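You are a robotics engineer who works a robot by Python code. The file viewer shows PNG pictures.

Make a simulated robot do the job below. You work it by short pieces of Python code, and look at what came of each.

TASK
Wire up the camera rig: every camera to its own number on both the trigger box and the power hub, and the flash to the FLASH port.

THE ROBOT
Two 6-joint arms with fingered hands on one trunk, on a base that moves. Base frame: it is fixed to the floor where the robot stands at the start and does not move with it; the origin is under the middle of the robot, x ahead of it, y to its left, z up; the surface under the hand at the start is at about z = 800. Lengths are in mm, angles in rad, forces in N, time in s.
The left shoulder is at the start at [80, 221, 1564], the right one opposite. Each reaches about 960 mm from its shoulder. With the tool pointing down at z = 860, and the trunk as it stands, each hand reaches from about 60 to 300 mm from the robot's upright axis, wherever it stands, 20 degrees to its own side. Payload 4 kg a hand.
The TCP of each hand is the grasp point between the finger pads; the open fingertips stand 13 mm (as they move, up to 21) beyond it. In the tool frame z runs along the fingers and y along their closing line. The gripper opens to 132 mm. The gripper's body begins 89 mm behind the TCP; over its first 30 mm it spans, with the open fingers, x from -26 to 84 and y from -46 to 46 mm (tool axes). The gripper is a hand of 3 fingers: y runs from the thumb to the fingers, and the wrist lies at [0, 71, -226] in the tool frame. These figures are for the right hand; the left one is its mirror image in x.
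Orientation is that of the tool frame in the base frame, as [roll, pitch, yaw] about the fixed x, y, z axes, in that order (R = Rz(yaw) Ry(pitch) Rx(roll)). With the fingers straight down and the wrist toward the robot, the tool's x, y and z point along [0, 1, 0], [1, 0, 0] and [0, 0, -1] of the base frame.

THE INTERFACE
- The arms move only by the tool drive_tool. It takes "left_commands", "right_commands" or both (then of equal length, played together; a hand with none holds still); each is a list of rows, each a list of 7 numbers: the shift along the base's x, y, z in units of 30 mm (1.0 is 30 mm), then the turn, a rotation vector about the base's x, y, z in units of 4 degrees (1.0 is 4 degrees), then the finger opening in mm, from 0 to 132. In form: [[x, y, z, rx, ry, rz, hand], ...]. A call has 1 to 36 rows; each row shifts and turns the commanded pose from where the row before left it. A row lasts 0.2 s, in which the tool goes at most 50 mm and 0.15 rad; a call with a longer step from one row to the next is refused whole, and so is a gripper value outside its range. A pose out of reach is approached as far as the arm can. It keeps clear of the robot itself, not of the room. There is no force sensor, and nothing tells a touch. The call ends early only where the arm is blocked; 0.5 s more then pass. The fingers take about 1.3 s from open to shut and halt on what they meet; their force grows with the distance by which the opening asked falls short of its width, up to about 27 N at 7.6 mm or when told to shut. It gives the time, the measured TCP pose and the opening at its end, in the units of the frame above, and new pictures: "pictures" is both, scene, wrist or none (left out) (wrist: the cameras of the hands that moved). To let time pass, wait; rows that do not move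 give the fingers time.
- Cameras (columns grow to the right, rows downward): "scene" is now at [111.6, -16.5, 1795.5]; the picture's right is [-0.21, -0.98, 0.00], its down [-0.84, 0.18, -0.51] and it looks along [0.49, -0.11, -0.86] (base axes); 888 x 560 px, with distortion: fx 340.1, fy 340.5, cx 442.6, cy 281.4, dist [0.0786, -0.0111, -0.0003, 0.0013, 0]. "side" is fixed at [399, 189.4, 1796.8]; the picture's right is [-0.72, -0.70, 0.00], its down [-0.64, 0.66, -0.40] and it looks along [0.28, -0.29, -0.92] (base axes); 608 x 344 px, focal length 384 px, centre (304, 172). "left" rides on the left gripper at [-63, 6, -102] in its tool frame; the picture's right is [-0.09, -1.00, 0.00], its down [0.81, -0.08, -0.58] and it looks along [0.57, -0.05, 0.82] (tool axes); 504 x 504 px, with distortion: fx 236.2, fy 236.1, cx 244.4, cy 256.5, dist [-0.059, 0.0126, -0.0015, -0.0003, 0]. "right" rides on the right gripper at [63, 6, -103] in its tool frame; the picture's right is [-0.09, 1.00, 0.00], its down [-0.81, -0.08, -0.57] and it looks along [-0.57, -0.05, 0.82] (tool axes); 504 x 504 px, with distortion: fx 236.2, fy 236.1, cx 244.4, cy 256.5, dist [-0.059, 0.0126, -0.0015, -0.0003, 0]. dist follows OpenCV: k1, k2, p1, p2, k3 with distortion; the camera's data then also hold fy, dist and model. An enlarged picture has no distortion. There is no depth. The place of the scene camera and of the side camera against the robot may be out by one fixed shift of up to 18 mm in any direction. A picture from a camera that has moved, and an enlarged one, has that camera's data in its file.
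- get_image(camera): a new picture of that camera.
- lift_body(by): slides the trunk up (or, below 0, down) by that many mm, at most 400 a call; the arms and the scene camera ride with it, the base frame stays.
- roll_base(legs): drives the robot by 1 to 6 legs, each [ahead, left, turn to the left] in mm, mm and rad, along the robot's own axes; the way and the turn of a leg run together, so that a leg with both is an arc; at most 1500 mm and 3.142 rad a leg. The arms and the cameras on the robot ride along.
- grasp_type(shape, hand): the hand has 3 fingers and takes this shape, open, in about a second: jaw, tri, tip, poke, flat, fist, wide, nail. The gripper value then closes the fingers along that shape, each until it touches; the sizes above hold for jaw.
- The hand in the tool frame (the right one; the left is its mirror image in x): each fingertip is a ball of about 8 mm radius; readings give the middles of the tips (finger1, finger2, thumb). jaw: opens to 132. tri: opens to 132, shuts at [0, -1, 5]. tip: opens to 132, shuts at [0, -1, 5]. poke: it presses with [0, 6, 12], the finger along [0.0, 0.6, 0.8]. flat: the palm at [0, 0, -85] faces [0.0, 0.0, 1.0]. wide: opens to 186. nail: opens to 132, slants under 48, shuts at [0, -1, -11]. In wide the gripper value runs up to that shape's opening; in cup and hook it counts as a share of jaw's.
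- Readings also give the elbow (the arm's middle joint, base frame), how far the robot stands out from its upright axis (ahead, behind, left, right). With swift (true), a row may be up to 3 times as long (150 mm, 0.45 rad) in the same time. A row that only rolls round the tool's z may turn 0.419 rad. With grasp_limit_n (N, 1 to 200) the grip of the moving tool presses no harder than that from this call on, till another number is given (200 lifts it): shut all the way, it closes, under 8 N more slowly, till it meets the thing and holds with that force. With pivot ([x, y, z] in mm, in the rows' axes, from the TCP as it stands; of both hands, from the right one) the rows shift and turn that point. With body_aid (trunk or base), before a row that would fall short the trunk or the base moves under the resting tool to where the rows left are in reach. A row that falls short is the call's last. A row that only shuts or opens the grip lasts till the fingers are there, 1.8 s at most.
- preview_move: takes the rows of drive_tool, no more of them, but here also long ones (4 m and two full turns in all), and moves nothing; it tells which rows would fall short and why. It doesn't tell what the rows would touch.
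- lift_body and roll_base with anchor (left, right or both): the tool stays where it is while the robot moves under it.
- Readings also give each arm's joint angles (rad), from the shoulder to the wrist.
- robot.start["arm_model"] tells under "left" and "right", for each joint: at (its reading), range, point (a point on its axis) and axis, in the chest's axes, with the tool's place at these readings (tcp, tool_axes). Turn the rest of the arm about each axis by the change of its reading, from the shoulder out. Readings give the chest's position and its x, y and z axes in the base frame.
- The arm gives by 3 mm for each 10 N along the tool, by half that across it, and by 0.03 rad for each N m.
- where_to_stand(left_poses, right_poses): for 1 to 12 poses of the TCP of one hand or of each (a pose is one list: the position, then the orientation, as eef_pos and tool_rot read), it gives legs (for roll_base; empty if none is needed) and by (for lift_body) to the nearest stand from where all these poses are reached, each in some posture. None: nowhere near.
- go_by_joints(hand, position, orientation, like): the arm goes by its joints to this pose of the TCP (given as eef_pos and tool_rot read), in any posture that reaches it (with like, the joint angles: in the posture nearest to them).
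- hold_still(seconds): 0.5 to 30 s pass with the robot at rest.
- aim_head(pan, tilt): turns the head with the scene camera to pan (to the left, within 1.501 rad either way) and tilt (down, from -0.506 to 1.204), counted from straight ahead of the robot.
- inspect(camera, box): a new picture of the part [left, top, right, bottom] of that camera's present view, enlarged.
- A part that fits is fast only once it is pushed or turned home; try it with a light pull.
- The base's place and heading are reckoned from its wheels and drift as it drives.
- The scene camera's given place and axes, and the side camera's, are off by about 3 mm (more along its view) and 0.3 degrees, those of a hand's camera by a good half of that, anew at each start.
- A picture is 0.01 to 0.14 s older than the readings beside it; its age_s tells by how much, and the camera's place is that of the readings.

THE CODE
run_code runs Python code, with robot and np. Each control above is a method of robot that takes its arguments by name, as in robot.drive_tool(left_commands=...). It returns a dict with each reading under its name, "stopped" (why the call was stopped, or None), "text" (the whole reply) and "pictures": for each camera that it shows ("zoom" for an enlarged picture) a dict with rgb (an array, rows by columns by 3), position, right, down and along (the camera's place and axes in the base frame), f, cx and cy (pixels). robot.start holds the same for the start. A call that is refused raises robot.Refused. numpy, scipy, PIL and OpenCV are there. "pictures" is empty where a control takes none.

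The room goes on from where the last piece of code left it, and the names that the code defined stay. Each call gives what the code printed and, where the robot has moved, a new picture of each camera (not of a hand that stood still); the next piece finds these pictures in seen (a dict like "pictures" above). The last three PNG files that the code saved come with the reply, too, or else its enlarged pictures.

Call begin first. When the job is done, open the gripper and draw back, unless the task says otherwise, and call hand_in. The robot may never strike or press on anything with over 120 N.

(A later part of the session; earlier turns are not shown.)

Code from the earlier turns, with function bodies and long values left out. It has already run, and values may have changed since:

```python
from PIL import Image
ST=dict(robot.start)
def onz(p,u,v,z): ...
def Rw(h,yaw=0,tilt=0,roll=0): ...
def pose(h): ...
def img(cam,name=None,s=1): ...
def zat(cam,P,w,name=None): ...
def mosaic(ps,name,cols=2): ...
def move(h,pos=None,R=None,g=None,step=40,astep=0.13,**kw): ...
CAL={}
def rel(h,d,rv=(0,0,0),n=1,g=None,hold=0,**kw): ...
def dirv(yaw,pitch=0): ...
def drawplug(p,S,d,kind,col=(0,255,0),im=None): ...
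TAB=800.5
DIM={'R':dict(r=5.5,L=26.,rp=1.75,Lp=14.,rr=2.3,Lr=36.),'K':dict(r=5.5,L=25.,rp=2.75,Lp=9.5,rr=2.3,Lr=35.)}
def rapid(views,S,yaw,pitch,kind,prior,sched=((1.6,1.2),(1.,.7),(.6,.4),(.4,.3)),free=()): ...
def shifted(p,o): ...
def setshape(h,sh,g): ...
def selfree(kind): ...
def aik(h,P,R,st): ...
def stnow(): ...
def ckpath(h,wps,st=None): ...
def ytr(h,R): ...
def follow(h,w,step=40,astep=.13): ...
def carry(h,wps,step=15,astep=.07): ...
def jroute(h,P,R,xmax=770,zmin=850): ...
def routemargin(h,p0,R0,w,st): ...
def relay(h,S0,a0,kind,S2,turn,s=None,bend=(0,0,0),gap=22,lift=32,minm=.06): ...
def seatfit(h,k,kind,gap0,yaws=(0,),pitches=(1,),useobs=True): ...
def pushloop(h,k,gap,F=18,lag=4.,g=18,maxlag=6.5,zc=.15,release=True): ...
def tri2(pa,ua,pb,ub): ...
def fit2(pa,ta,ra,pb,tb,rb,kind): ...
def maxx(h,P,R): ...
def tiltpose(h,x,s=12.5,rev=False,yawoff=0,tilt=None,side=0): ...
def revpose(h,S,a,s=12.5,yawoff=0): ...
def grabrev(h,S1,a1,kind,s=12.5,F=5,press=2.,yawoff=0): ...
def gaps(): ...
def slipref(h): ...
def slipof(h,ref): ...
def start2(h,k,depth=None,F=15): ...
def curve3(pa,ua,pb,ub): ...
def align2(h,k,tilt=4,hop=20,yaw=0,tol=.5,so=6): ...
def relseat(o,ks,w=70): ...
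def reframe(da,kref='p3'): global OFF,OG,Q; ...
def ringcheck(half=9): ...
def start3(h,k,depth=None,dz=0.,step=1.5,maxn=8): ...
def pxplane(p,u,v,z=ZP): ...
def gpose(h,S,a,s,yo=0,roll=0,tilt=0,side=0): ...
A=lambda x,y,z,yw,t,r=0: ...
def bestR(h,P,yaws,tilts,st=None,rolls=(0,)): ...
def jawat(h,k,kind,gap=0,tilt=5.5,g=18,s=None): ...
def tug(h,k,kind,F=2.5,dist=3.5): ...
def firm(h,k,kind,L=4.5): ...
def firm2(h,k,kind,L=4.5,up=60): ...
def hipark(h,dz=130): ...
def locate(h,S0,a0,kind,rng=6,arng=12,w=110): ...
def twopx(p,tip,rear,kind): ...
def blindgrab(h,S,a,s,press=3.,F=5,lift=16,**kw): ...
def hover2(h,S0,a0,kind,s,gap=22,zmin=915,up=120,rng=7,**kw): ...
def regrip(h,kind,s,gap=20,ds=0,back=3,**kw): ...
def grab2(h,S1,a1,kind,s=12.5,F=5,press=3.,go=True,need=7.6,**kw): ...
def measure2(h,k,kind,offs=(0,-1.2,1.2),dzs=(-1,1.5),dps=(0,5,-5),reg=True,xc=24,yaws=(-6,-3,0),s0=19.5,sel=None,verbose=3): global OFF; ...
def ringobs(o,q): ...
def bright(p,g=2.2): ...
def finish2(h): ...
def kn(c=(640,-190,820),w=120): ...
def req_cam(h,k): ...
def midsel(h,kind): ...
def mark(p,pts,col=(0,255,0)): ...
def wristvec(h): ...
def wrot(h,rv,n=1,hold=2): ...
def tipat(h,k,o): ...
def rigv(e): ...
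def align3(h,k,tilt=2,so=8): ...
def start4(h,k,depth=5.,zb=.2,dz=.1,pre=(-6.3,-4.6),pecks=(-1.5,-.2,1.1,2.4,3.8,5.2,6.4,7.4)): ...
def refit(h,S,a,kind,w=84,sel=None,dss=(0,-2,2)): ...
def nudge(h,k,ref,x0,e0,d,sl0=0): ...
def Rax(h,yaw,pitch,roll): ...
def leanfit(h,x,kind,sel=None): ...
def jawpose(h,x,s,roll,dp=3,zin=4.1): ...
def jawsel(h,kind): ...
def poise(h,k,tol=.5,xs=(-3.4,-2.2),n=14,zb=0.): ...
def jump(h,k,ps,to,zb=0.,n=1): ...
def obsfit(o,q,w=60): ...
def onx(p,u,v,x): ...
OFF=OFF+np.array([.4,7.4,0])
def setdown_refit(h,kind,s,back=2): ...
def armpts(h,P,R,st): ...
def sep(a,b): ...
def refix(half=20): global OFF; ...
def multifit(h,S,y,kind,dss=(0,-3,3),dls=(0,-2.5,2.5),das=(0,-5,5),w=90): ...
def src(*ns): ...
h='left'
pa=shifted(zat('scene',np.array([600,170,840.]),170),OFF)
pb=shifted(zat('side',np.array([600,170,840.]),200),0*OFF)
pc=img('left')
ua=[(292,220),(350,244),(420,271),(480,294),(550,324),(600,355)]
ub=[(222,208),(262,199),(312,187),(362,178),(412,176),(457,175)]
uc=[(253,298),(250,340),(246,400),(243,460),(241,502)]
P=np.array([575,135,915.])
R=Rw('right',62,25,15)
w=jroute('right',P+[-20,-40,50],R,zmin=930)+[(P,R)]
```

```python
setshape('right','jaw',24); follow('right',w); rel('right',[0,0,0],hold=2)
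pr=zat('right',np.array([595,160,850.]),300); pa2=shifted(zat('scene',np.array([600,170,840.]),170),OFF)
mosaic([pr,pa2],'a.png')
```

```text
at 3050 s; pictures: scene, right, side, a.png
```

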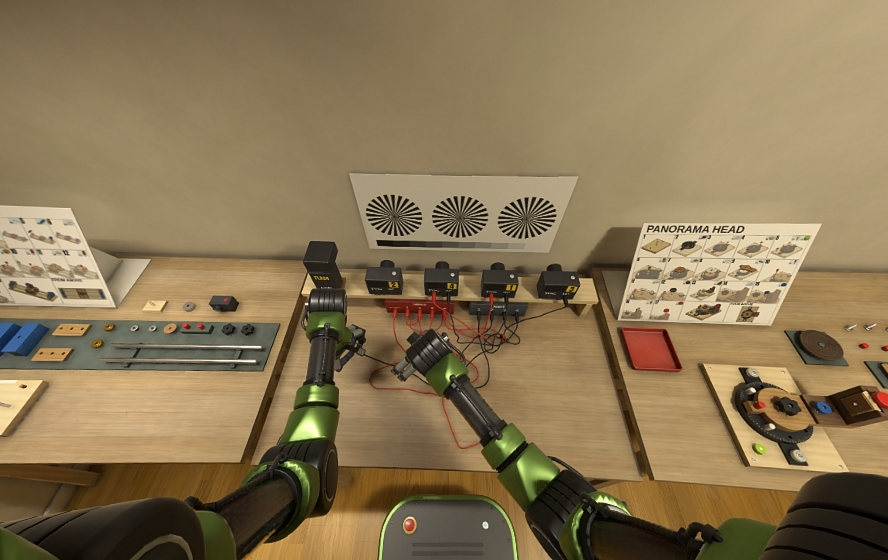

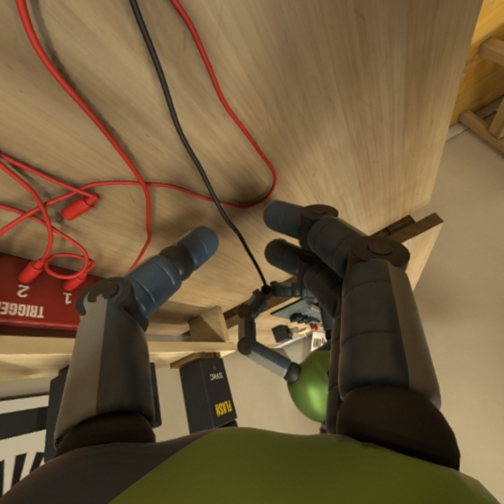

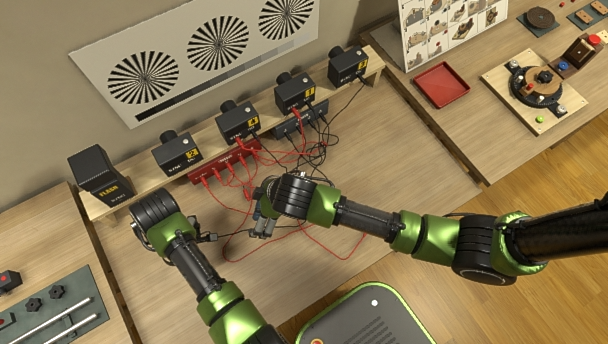

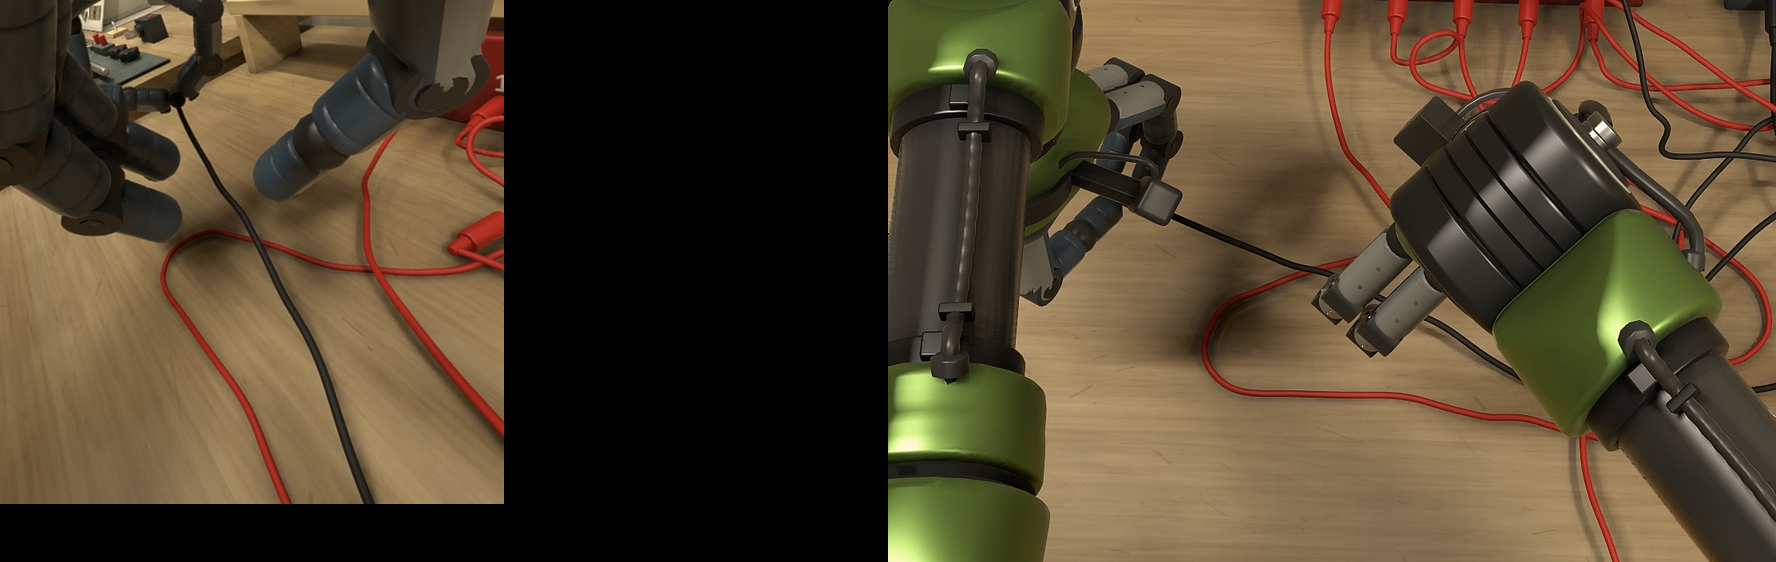

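```python
ur=[(180,110),(196,148),(218,184),(240,212),(262,252),(282,295),(305,332),(325,378),(345,440),(368,500)]
C=curve3(pa,ua[:5],pr,ur)
print(pose('left')[0]+pose('left')[1]@[0,0,-7.5]); print(np.linalg.norm(np.diff(C,axis=0),axis=1))
```

```text
(292, 220) [614.2 242.6 890.8] 0.29
(350, 244) [603.4 211.5 885.3] 0.16
(420, 271) [599.3 177.4 860.2] 0.04
(480, 294) [590.4 145.3 851.6] 0.0
(550, 324) [578.9 107.8 839.8] 0.12
[630.   281.91 887.93]
[33.38 42.54 34.39 40.95]
at 3050 s; pictures: none, as the robot has not moved
```

```python
Cq=np.array([593,155,854.]); R=Rw('right',68,22,15); P=Cq-R@[0,0,3]
print(ckpath('right',[(P-R[:,2]*25,R),(P,R)]), sep(armpts('right',P,R,stnow()),armpts('left',*pose('left'),stnow())))
move('right',P-R[:,2]*28,R,g=22,step=15); rel('right',[0,0,0],hold=2); a=zat('right',Cq,160)
move('right',P,R,step=8); rel('right',[0,0,0],hold=2); b=zat('right',Cq,160); c=zat('left',Cq,200)
mosaic([mark(a,C),mark(b,C),mark(c,C)],'a.png',3); print(pose('right')[0],P)
```

```text
(0.36, array([-0.69,  0.24,  0.  ,  1.19, -0.31, -0.96, -1.77])) 166.9679732974669
[593.61 153.95 857.9 ] [593.25 153.69 856.69]
at 3054 s; pictures: scene, right, side, a.png
```

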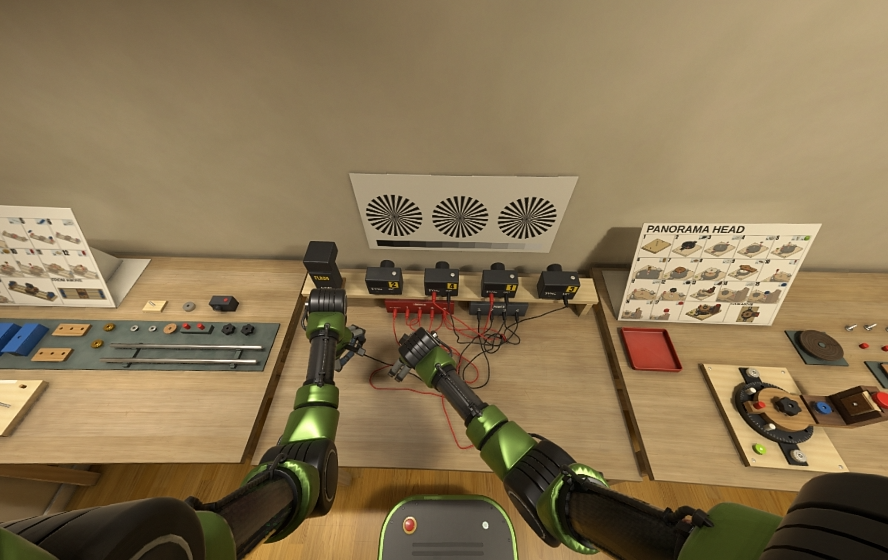

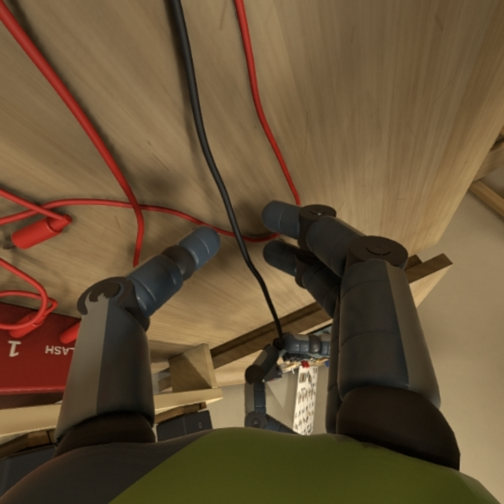

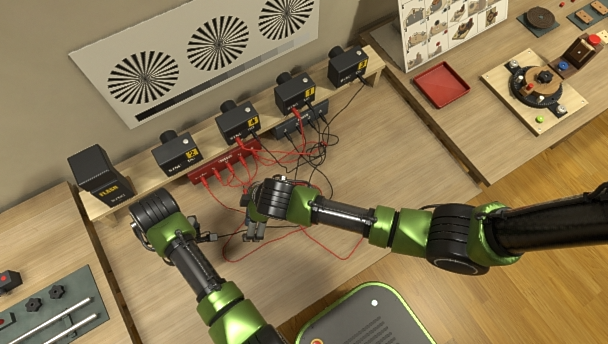

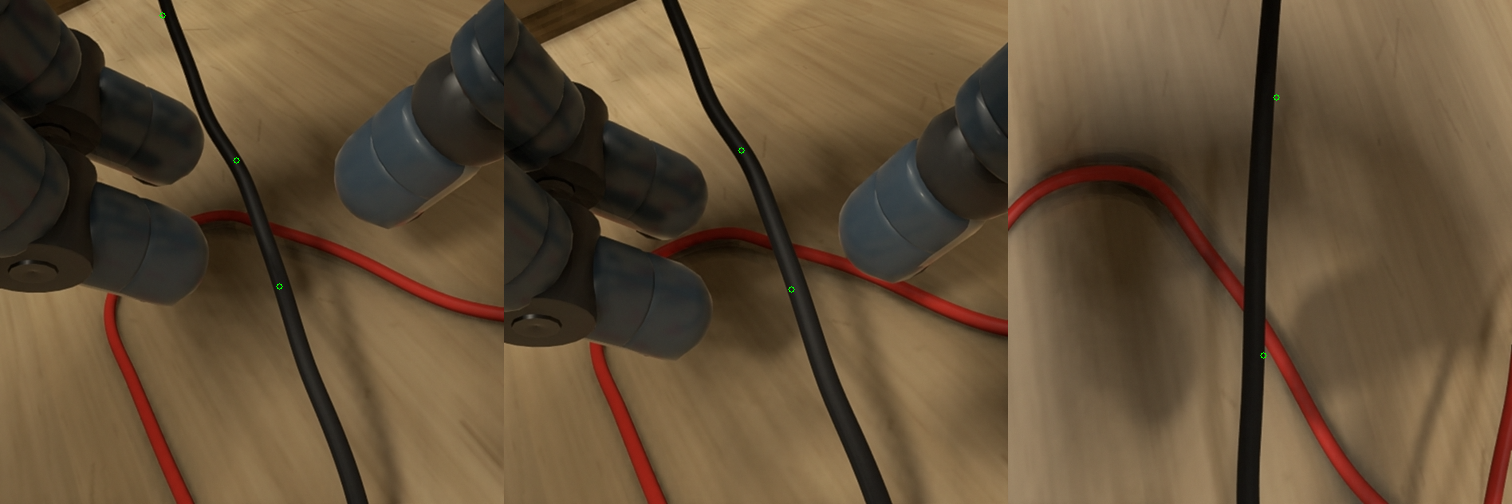

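```python
rel('right',[0,0,0],g=0,grasp_limit_n=8,hold=2); print(ST['right_finger_gap'],ST['left_finger_gap'])
a=zat('right',Cq,120); b=shifted(zat('side',Cq,120),0*OFF)
rel('right',[2,4,8],n=2,hold=2); c=zat('right',Cq+[2,4,8],120); print(ST['right_finger_gap'],ST['left_finger_gap'])
mosaic([a,c,img('left')],'a.png',3)
```

```text
0.0 7.3
0.0 0.1
at 3057 s; pictures: scene, right, left, side, a.png
```

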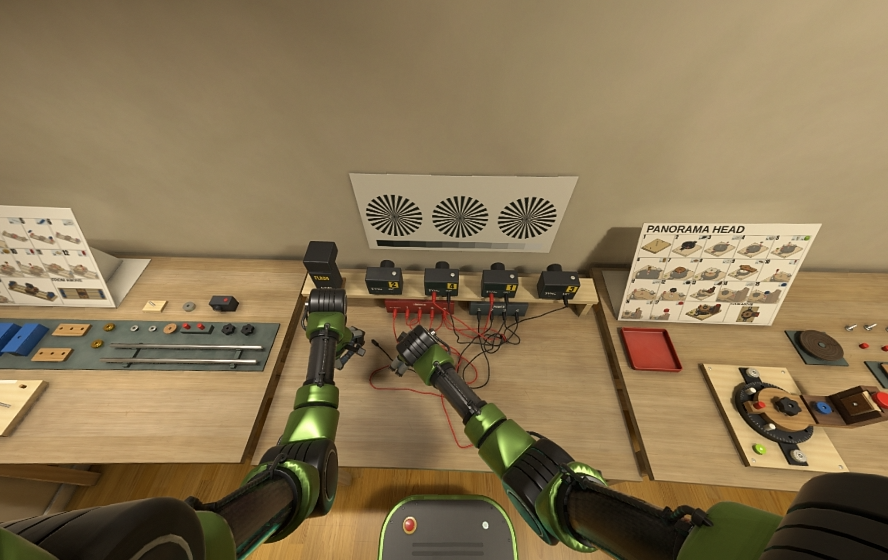

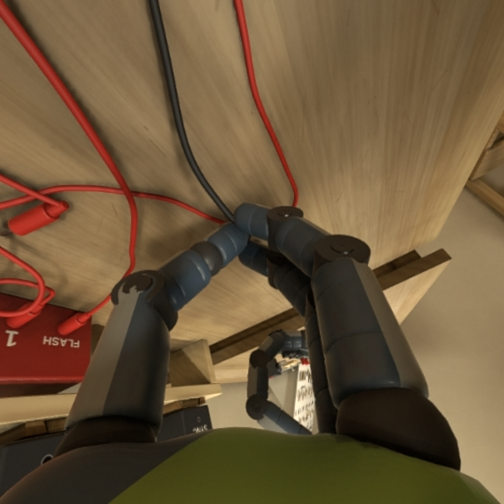

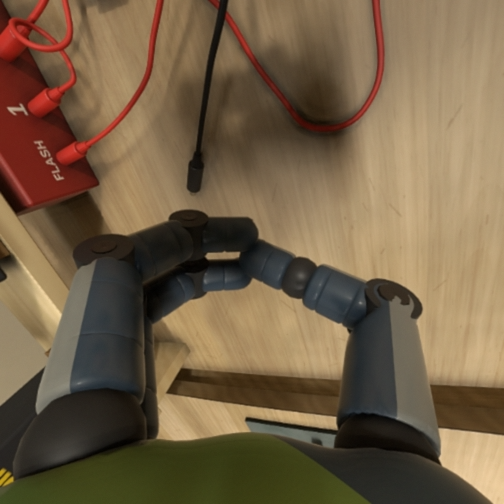

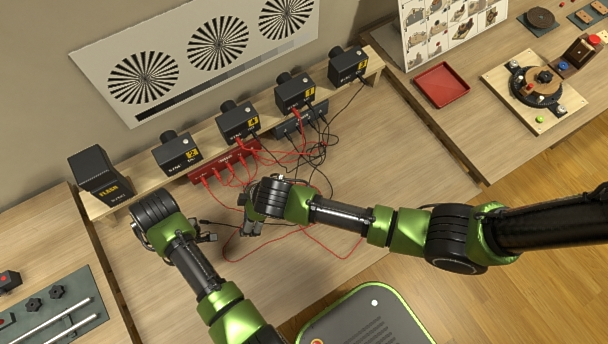

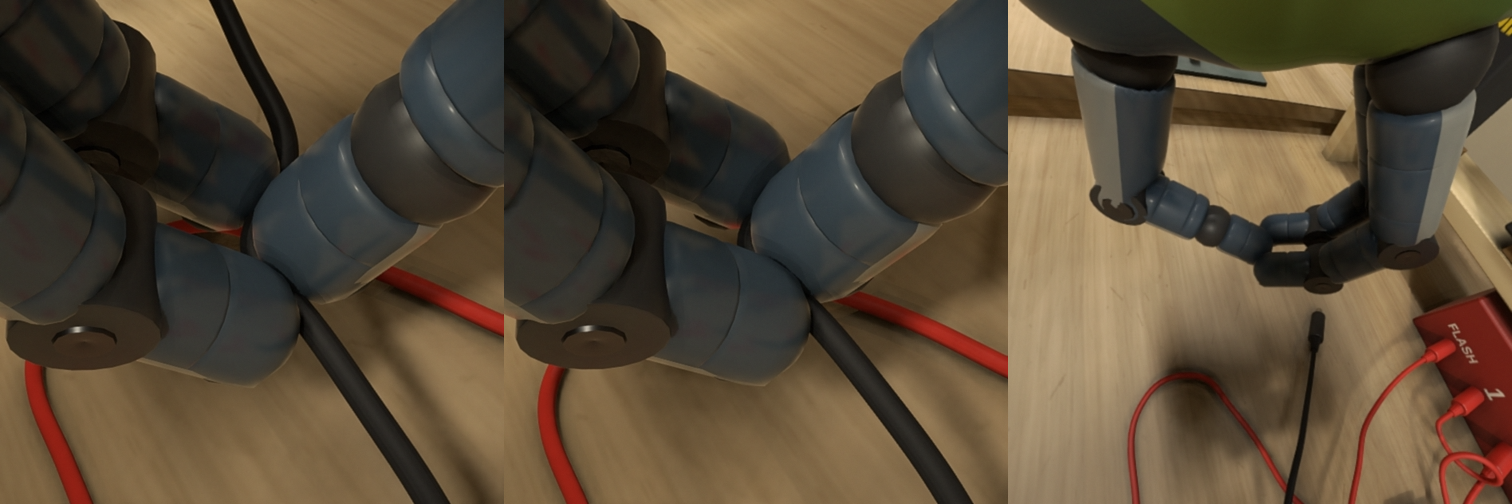

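```python
setshape('left','jaw',24)
a=zat('left',np.array([640,235,815.]),140)
move('right',np.array([600,168,905.]),Rw('right',68,18,15),step=8); rel('right',[0,0,0],hold=3)
b=zat('left',np.array([640,235,815.]),140); c=zat('right',np.array([640,235,815.]),200); d=shifted(zat('scene',np.array([630,225,820.]),70),OFF)
mosaic([a,b,c,d],'a.png',2); print(pose('right')[0])
```

```text
[600.8  168.03 904.6 ]
at 3065 s; pictures: scene, right, left, side, a.png
```

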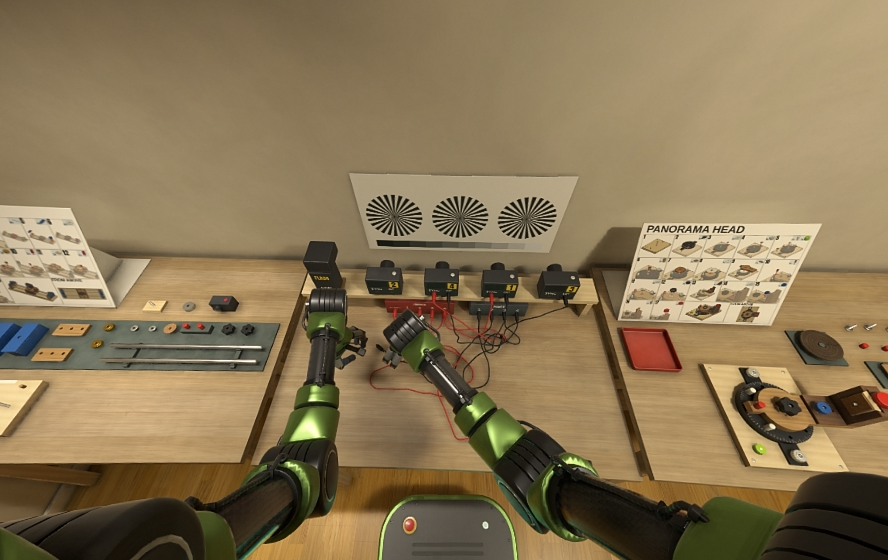

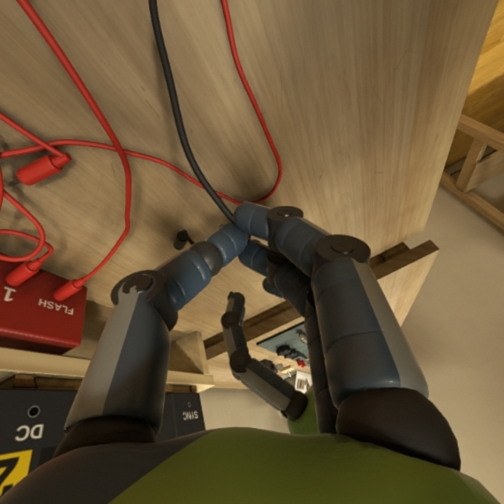

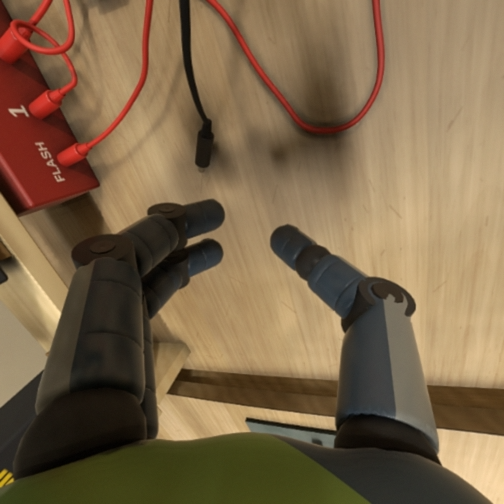

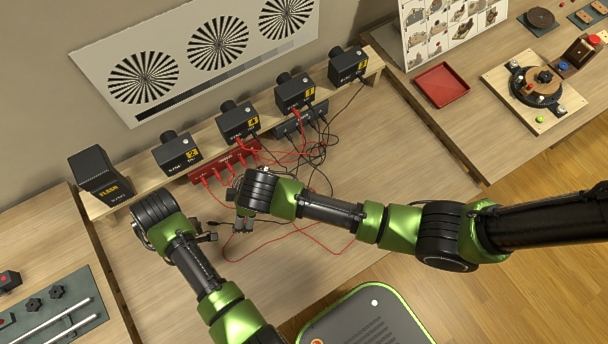

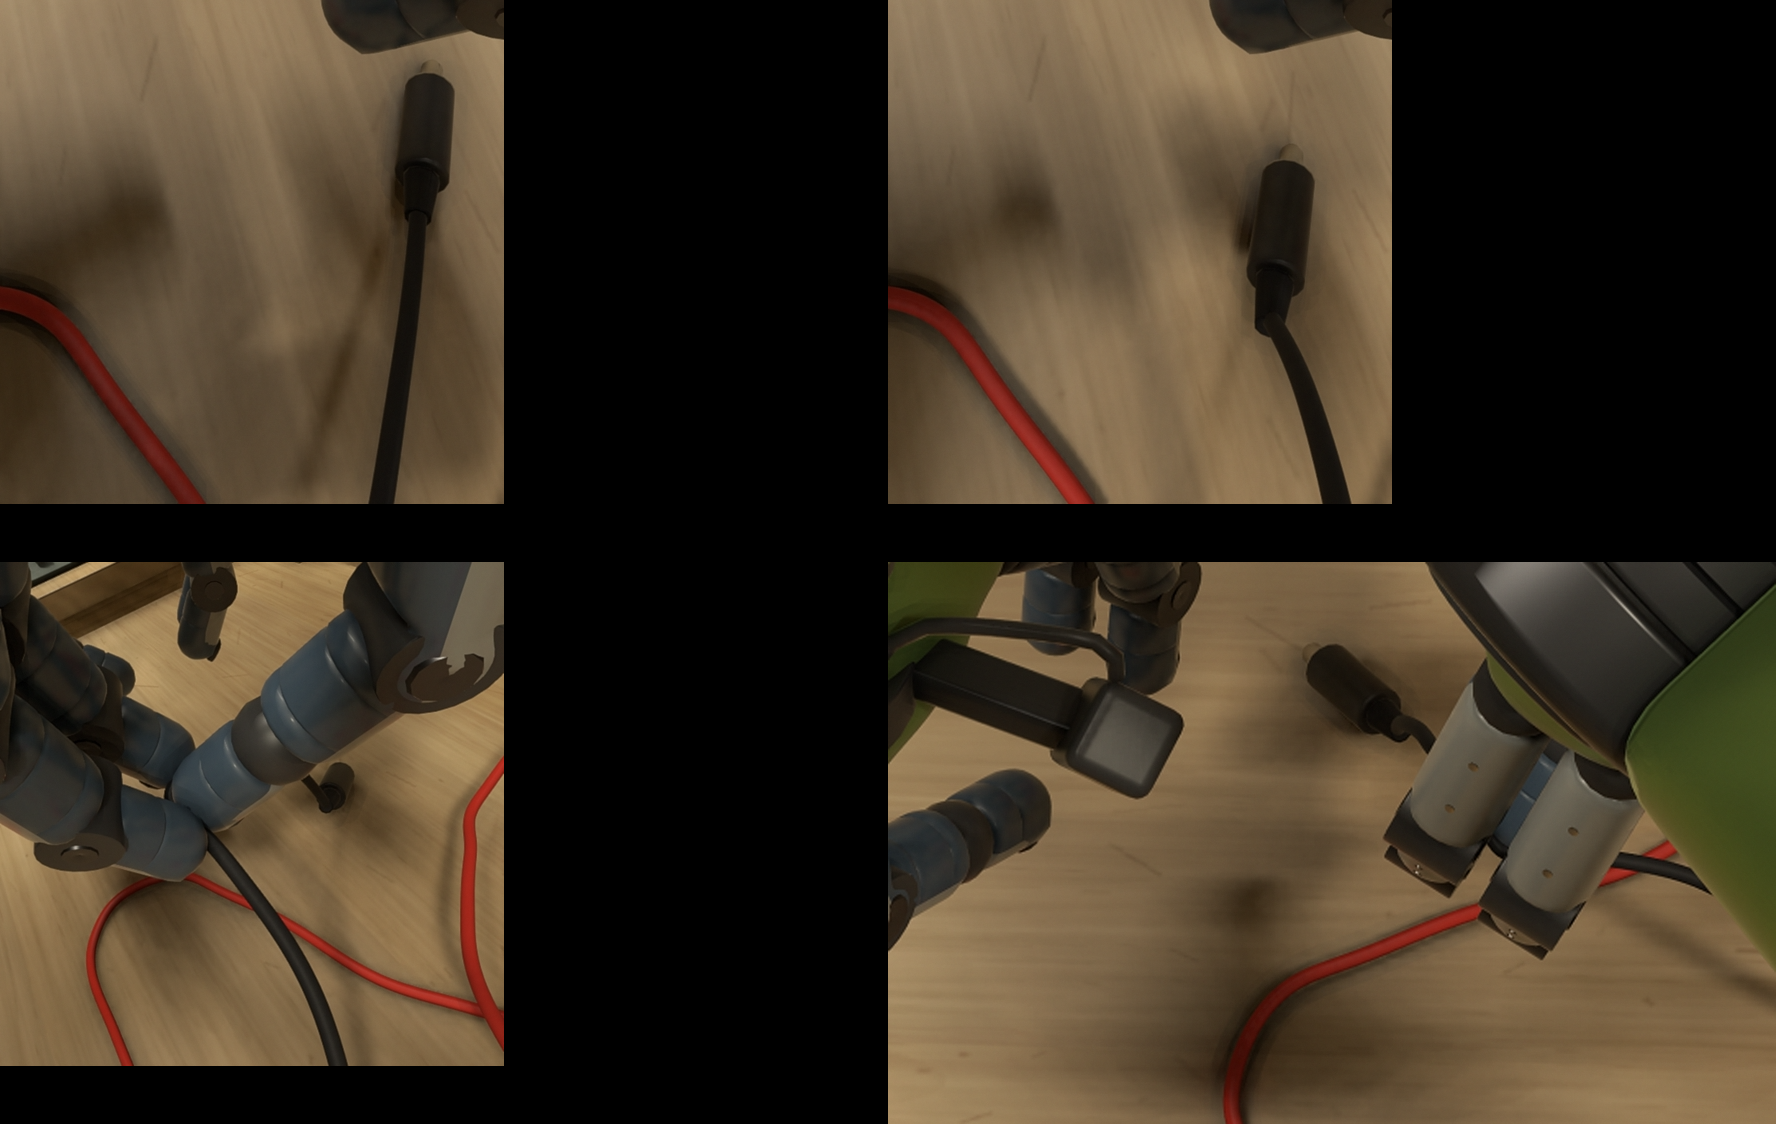

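```python
T=tri2(b,(403,148),d,(419,89)); B=tri2(b,(382,322),d,(512,165)); print(T,B,np.linalg.norm(T[0]-B[0]))
dd=(T[0]-B[0])/np.linalg.norm(T[0]-B[0]); yw=np.degrees(np.arctan2(dd[1],dd[0])); pt=np.degrees(np.arcsin(dd[2])); print(yw,pt)
x0=np.r_[T[0]-9*dd,yw,pt]
x,q,ims=rapid([(b,selfree('K')),(d,selfree('K'))],x0[:3],x0[3],x0[4],'K',[3,3,3,5,5],sched=((1.6,1.2),(1.,.7),(.5,.35))); print(x,q)
mosaic(ims,'a.png')
P,R=jawpose('left',x,21,-14,4); print(P,ytr('left',R),aik('left',P,R,stnow()),sep(armpts('left',P,R,stnow()),armpts('right',*pose('right'),stnow())))
print('left cam',P+R@CAL['left']['position'],'right tcp',pose('right')[0])
```

```text
(array([697.09, 242.31, 782.1 ]), np.float64(1.3513292705734854)) (array([665.54, 211.86, 805.59]), np.float64(0.9619870892150019)) 49.74863443060694
43.989267449106755 -28.182154929069103
[689.49 235.3  788.57  44.45 -26.28] 0.8272727272727273
Traceback (most recent call last):
  File "code403", line 6, in <module>
    P,R=jawpose('left',x,21,-14,4); print(P,ytr('left',R),aik('left',P,R,stnow()),sep(armpts('left',P,R,stnow()),armpts('right',*pose('right'),stnow())))
                                                                                  ~~~^^^^^^^^^^^^^^^^^^^^^^^^^^^^^^^^^^^^^^^^^^^^^^^^^^^^^^^^^^^^^^^^^^^
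  File "code385", line 7, in sep
    def sep(a,b): return min(np.linalg.norm(p-q) for p in np.vstack([a,(a[1:]+a[:-1])/2]) for q in np.vstack([b,(b[1:]+b[:-1])/2]))
                                                                        ~^^^^
TypeError: 'NoneType' object is not subscriptable
at 3065 s; pictures: a.png
```

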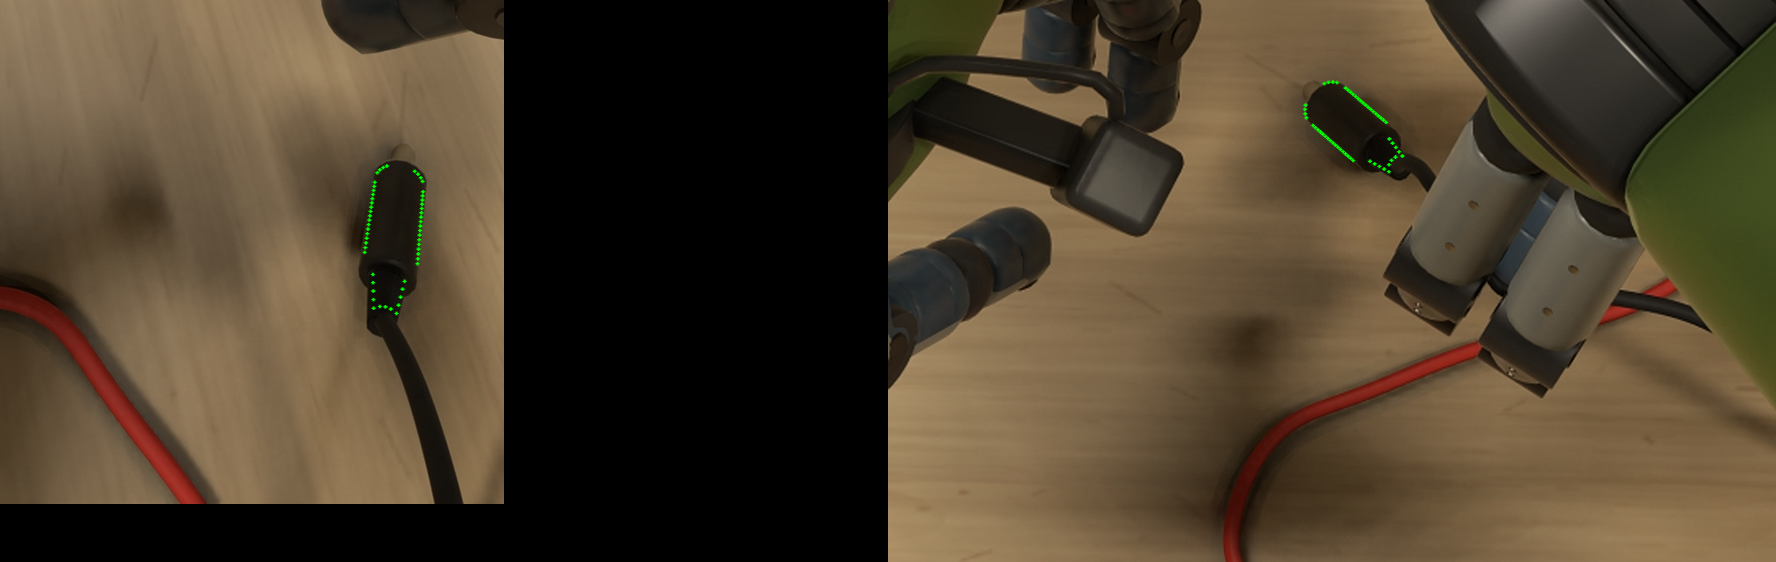

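```python
r_=x[:3]-b['position']; x[:3]+=r_*(807-x[2])/r_[2]
x,q,p,im=leanfit('left',x,'K'); print(x,q); Image.fromarray(im).save('a.png')
for dxy in [(0,0),(-30,0),(-50,0),(-50,20),(-70,20)]:
  for yw in (x[3],60):
    for roll in (-14,-20):
        xx=x.copy(); xx[:2]+=dxy; xx[3]=yw
        P,R=jawpose('left',xx,21,roll,4); m=aik('left',P,R,stnow())[0]; m2=aik('left',P,R,stnow()-[0,0,50])[0]
        print(dxy,round(yw),roll,round(m,2),round(m2,2),'cam-right tcp',(P+R@CAL['left']['position']-pose('right')[0]-np.r_[dxy,0]).round(0))
```

```text
[681.09 235.63 805.84  49.96 -18.33] 0.8472222222222222
(0, 0) 50 -14 0.09 0.13 cam-right tcp [31. 37. 26.]
(0, 0) 50 -20 0.19 0.17 cam-right tcp [23. 44. 23.]
(0, 0) 60 -14 0.12 0.1 cam-right tcp [37. 29. 26.]
(0, 0) 60 -20 0.22 0.15 cam-right tcp [28. 34. 23.]
(-30, 0) 50 -14 0.24 0.07 cam-right tcp [31. 37. 26.]
(-30, 0) 50 -20 0.3 0.12 cam-right tcp [23. 44. 23.]
(-30, 0) 60 -14 0.23 0.05 cam-right tcp [37. 29. 26.]
(-30, 0) 60 -20 0.28 0.1 cam-right tcp [28. 34. 23.]
(-50, 0) 50 -14 0.22 0.04 cam-right tcp [31. 37. 26.]
(-50, 0) 50 -20 0.27 0.1 cam-right tcp [23. 44. 23.]
(-50, 0) 60 -14 0.2 0.02 cam-right tcp [37. 29. 26.]
(-50, 0) 60 -20 0.25 0.08 cam-right tcp [28. 34. 23.]
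(-50, 20) 50 -14 0.23 0.05 cam-right tcp [31. 37. 26.]
(-50, 20) 50 -20 0.27 0.1 cam-right tcp [23. 44. 23.]
(-50, 20) 60 -14 0.2 0.03 cam-right tcp [37. 29. 26.]
(-50, 20) 60 -20 0.25 0.09 cam-right tcp [28. 34. 23.]
(-70, 20) 50 -14 0.2 0.03 cam-right tcp [31. 37. 26.]
(-70, 20) 50 -20 0.25 0.09 cam-right tcp [23. 44. 23.]
(-70, 20) 60 -14 0.17 0.01 cam-right tcp [37. 29. 26.]
(-70, 20) 60 -20 0.23 0.07 cam-right tcp [28. 34. 23.]
at 3068 s; pictures: a.png
```

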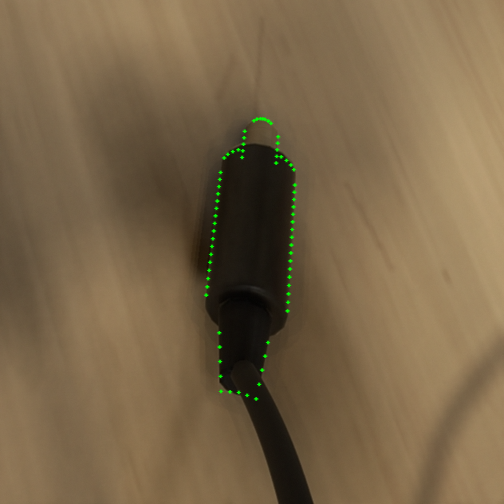

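```python
rel('right',[-22,-12,7],n=5,hold=3)
x0=x.copy(); x0[:2]+=[-20,-13]; x0[4]=-27
best=None
pz=zat('left',x0[:3]-13*dirv(x0[3],x0[4]),120); Image.fromarray(mark(pz,[x0[:3]])).save('b.png')
x,q,p,im=leanfit('left',x0,'K'); print(x,q); Image.fromarray(im).save('a.png')
```

```text
[660.35 220.67 806.96  51.53 -27.19] 1.0
at 3073 s; pictures: scene, right, side, b.png, a.png
```

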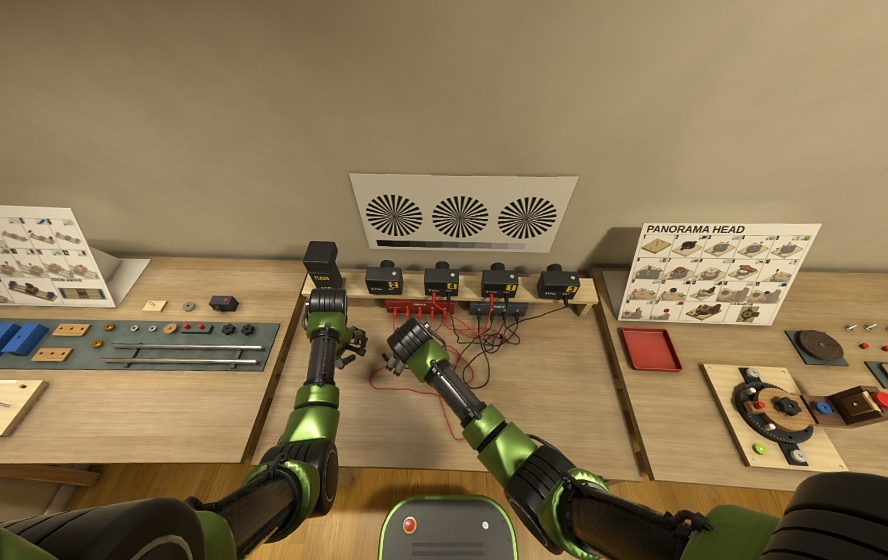

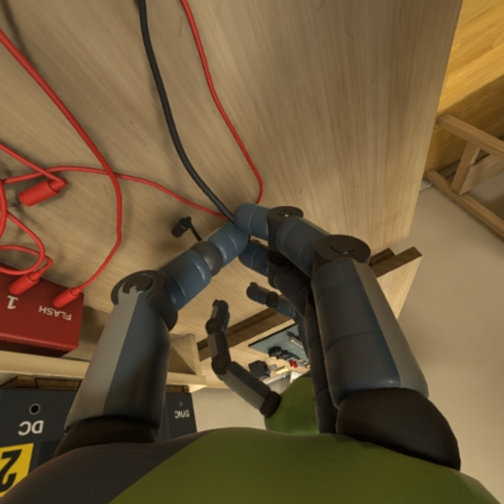

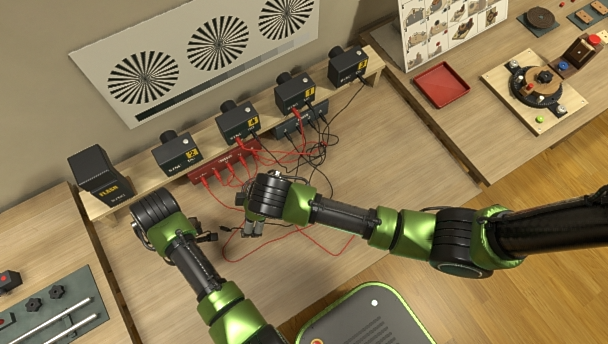

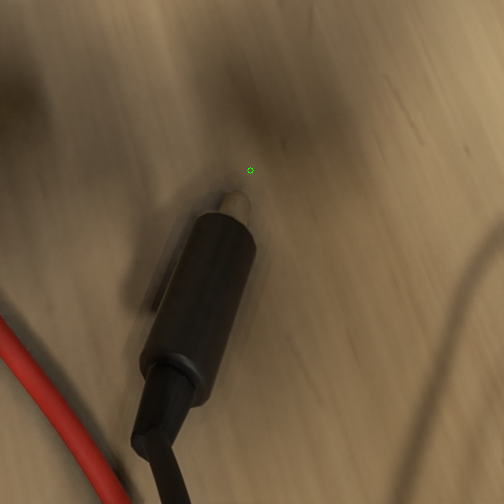

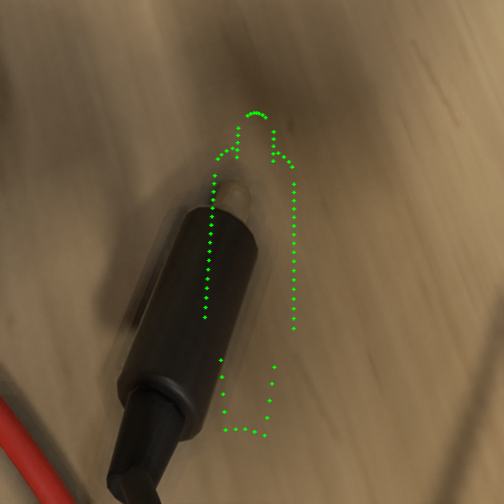

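```python
def leanpx(p,tip,boot,kind):
    D=DIM[kind]; T=onz(p,*tip,TAB+2.7); L=D['Lp']+D['Lr']-1
    zs=np.linspace(TAB+4,TAB+45,200); Bs=np.array([onz(p,*boot,z) for z in zs]); e=np.linalg.norm(Bs-T,axis=1)-L
    out=[]
    for i in range(len(e)-1):
        if e[i]*e[i+1]<=0: out.append(i)
    if not out: out=[int(np.argmin(abs(e)))]
    r=[]
    for i in out:
        d=(T-Bs[i])/np.linalg.norm(T-Bs[i]); r.append(np.r_[T-(D['Lp']-1)*d,np.degrees(np.arctan2(d[1],d[0])),np.degrees(np.arcsin(d[2]))])
    print(np.round(r,1)); return r
r=leanpx(pz,(237,197),(152,442),'K')
ims=[]
for x0 in r:
    x,q,p,im=leanfit('left',x0,'K'); print(x,q); ims.append(im)
mosaic(ims,'a.png')
```

```text
[[651.8 215.  807.1  34.  -27.7]]
[651.76 214.26 806.69  33.96 -24.93] 0.9722222222222222
at 3073 s; pictures: a.png
```

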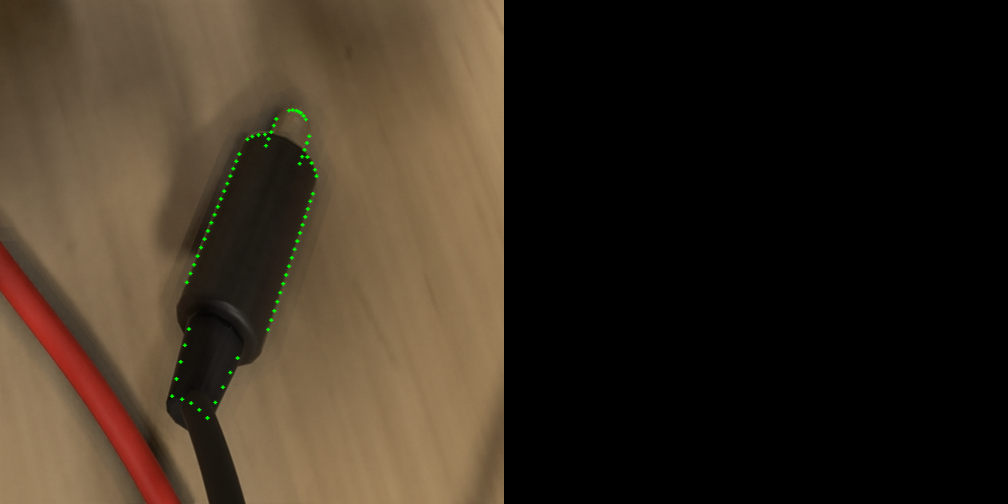

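```python
x[4]=-26.5
pr_,Rr_=pose('right')
for roll in (-8,-14,-20):
    P,R=jawpose('left',x,21,roll,4); m,q_=aik('left',P,R,stnow()); cam=P+R@CAL['left']['position']
    print(roll,round(m,2),P,'cam in right tool',(Rr_.T@(cam-pr_)).round(0),'maxx',maxx('left',P,R),'wrist',P+R@[0,71,-226],'rwrist',pr_+Rr_@[0,71,-226], 'tips z',[(P+R@t)[2].round(1) for t in ([12,19,5],[-12,19,5],[0,-20,4])])
```

```text
-8 -0.22 [637.32 204.87 819.85] cam in right tool [-62. -14. -13.] maxx 699.0 wrist [ 733.2   222.6  1035.74] rwrist [ 539.88   96.72 1138.23] tips z [np.float64(813.1), np.float64(822.3), np.float64(813.6)]
-14 0.03 [637.06 205.21 819.8 ] cam in right tool [-67.  -5.  -8.] maxx 698.0 wrist [ 720.06  243.97 1038.26] rwrist [ 539.88   96.72 1138.23] tips z [np.float64(815.0), np.float64(824.2), np.float64(811.7)]
-20 0.12 [636.8  205.54 819.71] cam in right tool [-70.   4.  -2.] maxx 696.0 wrist [ 706.    264.91 1038.35] rwrist [ 539.88   96.72 1138.23] tips z [np.float64(816.8), np.float64(826.0), np.float64(809.9)]
at 3073 s; pictures: none, as the robot has not moved
```

```python
RL=-17
P,R=jawpose('left',x,21,RL,4); w=[(P-R[:,2]*42+[0,6,0],R)]
print(ckpath('left',w+[(P,R)]), aik('left',*w[0],stnow())[0])
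R2=jawpose('left',x,21,-24,8)[1]; w2=[(P-R[:,2]*36+[0,4,0],R2)]; print(ckpath('left',w2+[(P,R)]), aik('left',*w2[0],stnow())[0])
print([ (cz,round(aik('left',*w[0],stnow()-[0,0,cz])[0],2),round(aik('left',P,R,stnow()-[0,0,cz])[0],2)) for cz in (-30,0,20,40,60)])
```

```text
(0.08, array([ 0.05,  0.55,  0.  ,  0.58, -0.15, -1.67, -1.08])) 0.1878167534041637
(0.08, array([ 0.05,  0.55,  0.  ,  0.58, -0.15, -1.67, -1.08])) 0.23805247348308667
[(-30, np.float64(0.07), np.float64(-0.24)), (0, np.float64(0.19), np.float64(0.08)), (20, np.float64(0.11), np.float64(0.18)), (40, np.float64(0.04), np.float64(0.15)), (60, np.float64(-0.03), np.float64(0.07))]
at 3073 s; pictures: none, as the robot has not moved
```

```python
move('left',P-R[:,2]*48+[0,8,0],R,g=24,step=15); rel('left',[0,0,0],hold=2)
x1,q,p,im1=leanfit('left',x,'K'); print(x1,q)
P,R=jawpose('left',x1,21,RL,4); move('left',P-R[:,2]*20,R,step=10); rel('left',[0,0,0],hold=2)
x2,q,p,im2=leanfit('left',x1,'K'); print(x2,q)
mosaic([im1,im2,img('right')],'a.png',3)
```

```text
[651.36 213.53 805.85  35.9  -18.36] 0.8194444444444444
[650.12 213.07 805.83  35.64 -18.02] 0.8333333333333334
at 3077 s; pictures: scene, left, side, a.png
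```

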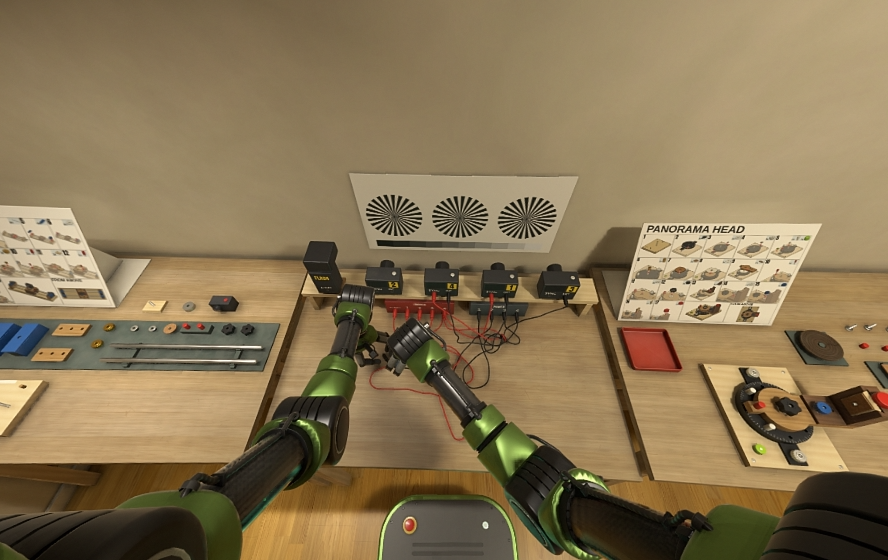

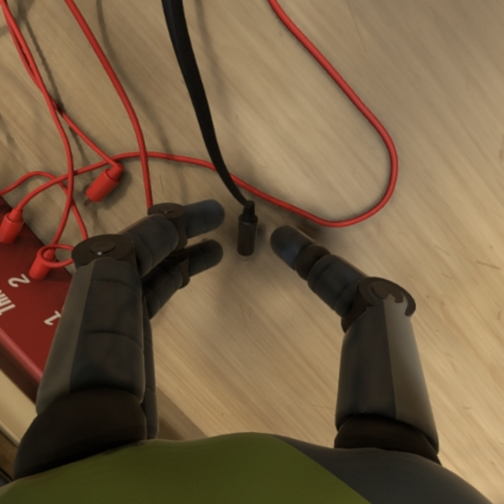

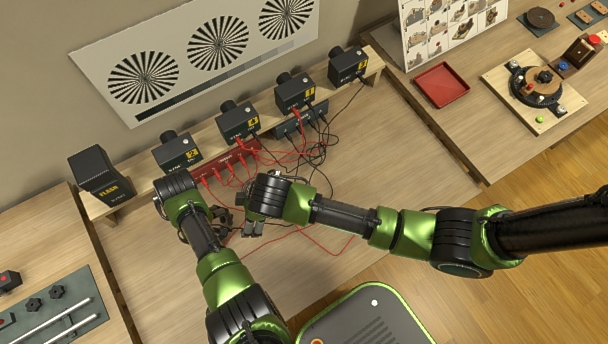

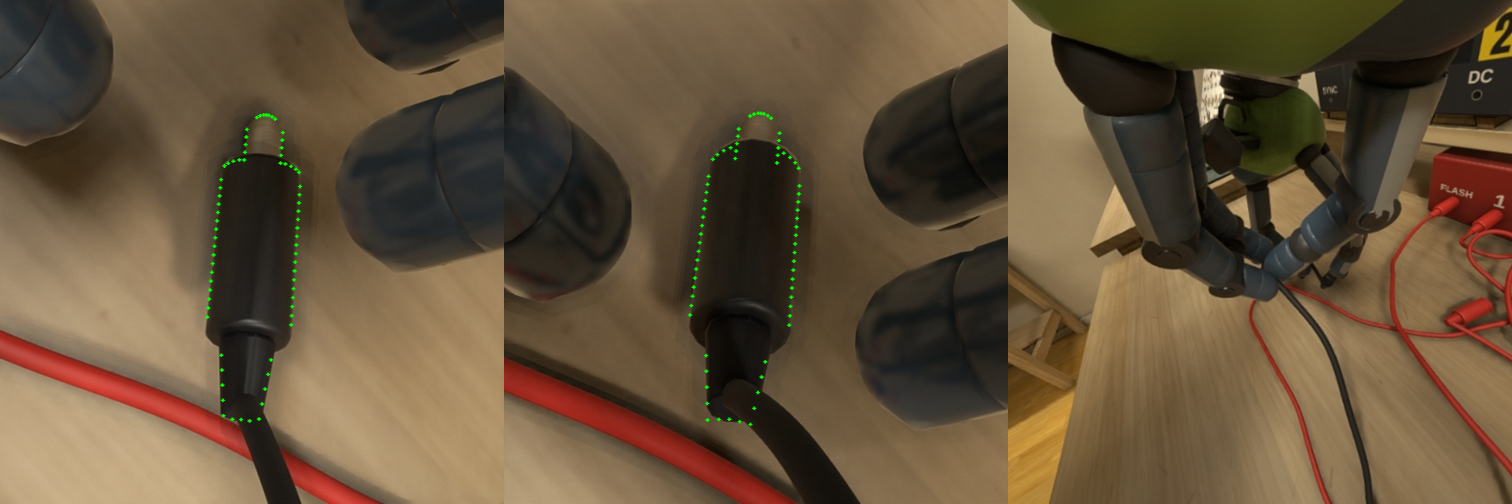

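```python
rel('right',[1,1,4.5],n=2,hold=3)
x3,q,p,im=leanfit('left',np.r_[x2[:4],-24],'K'); print(x3,q)
pr=zat('right',x3[:3]-15*dirv(x3[3],x3[4]),84); ps_=shifted(zat('side',x3[:3]-15*dirv(x3[3],x3[4]),100),0*OFF)
mosaic([im,drawplug(pr,x3[:3],dirv(x3[3],x3[4]),'K'),ps_],'a.png',3)
```

```text
[648.35 213.24 807.17  33.65 -29.  ] 0.9166666666666666
at 3078 s; pictures: scene, right, side, a.png
```

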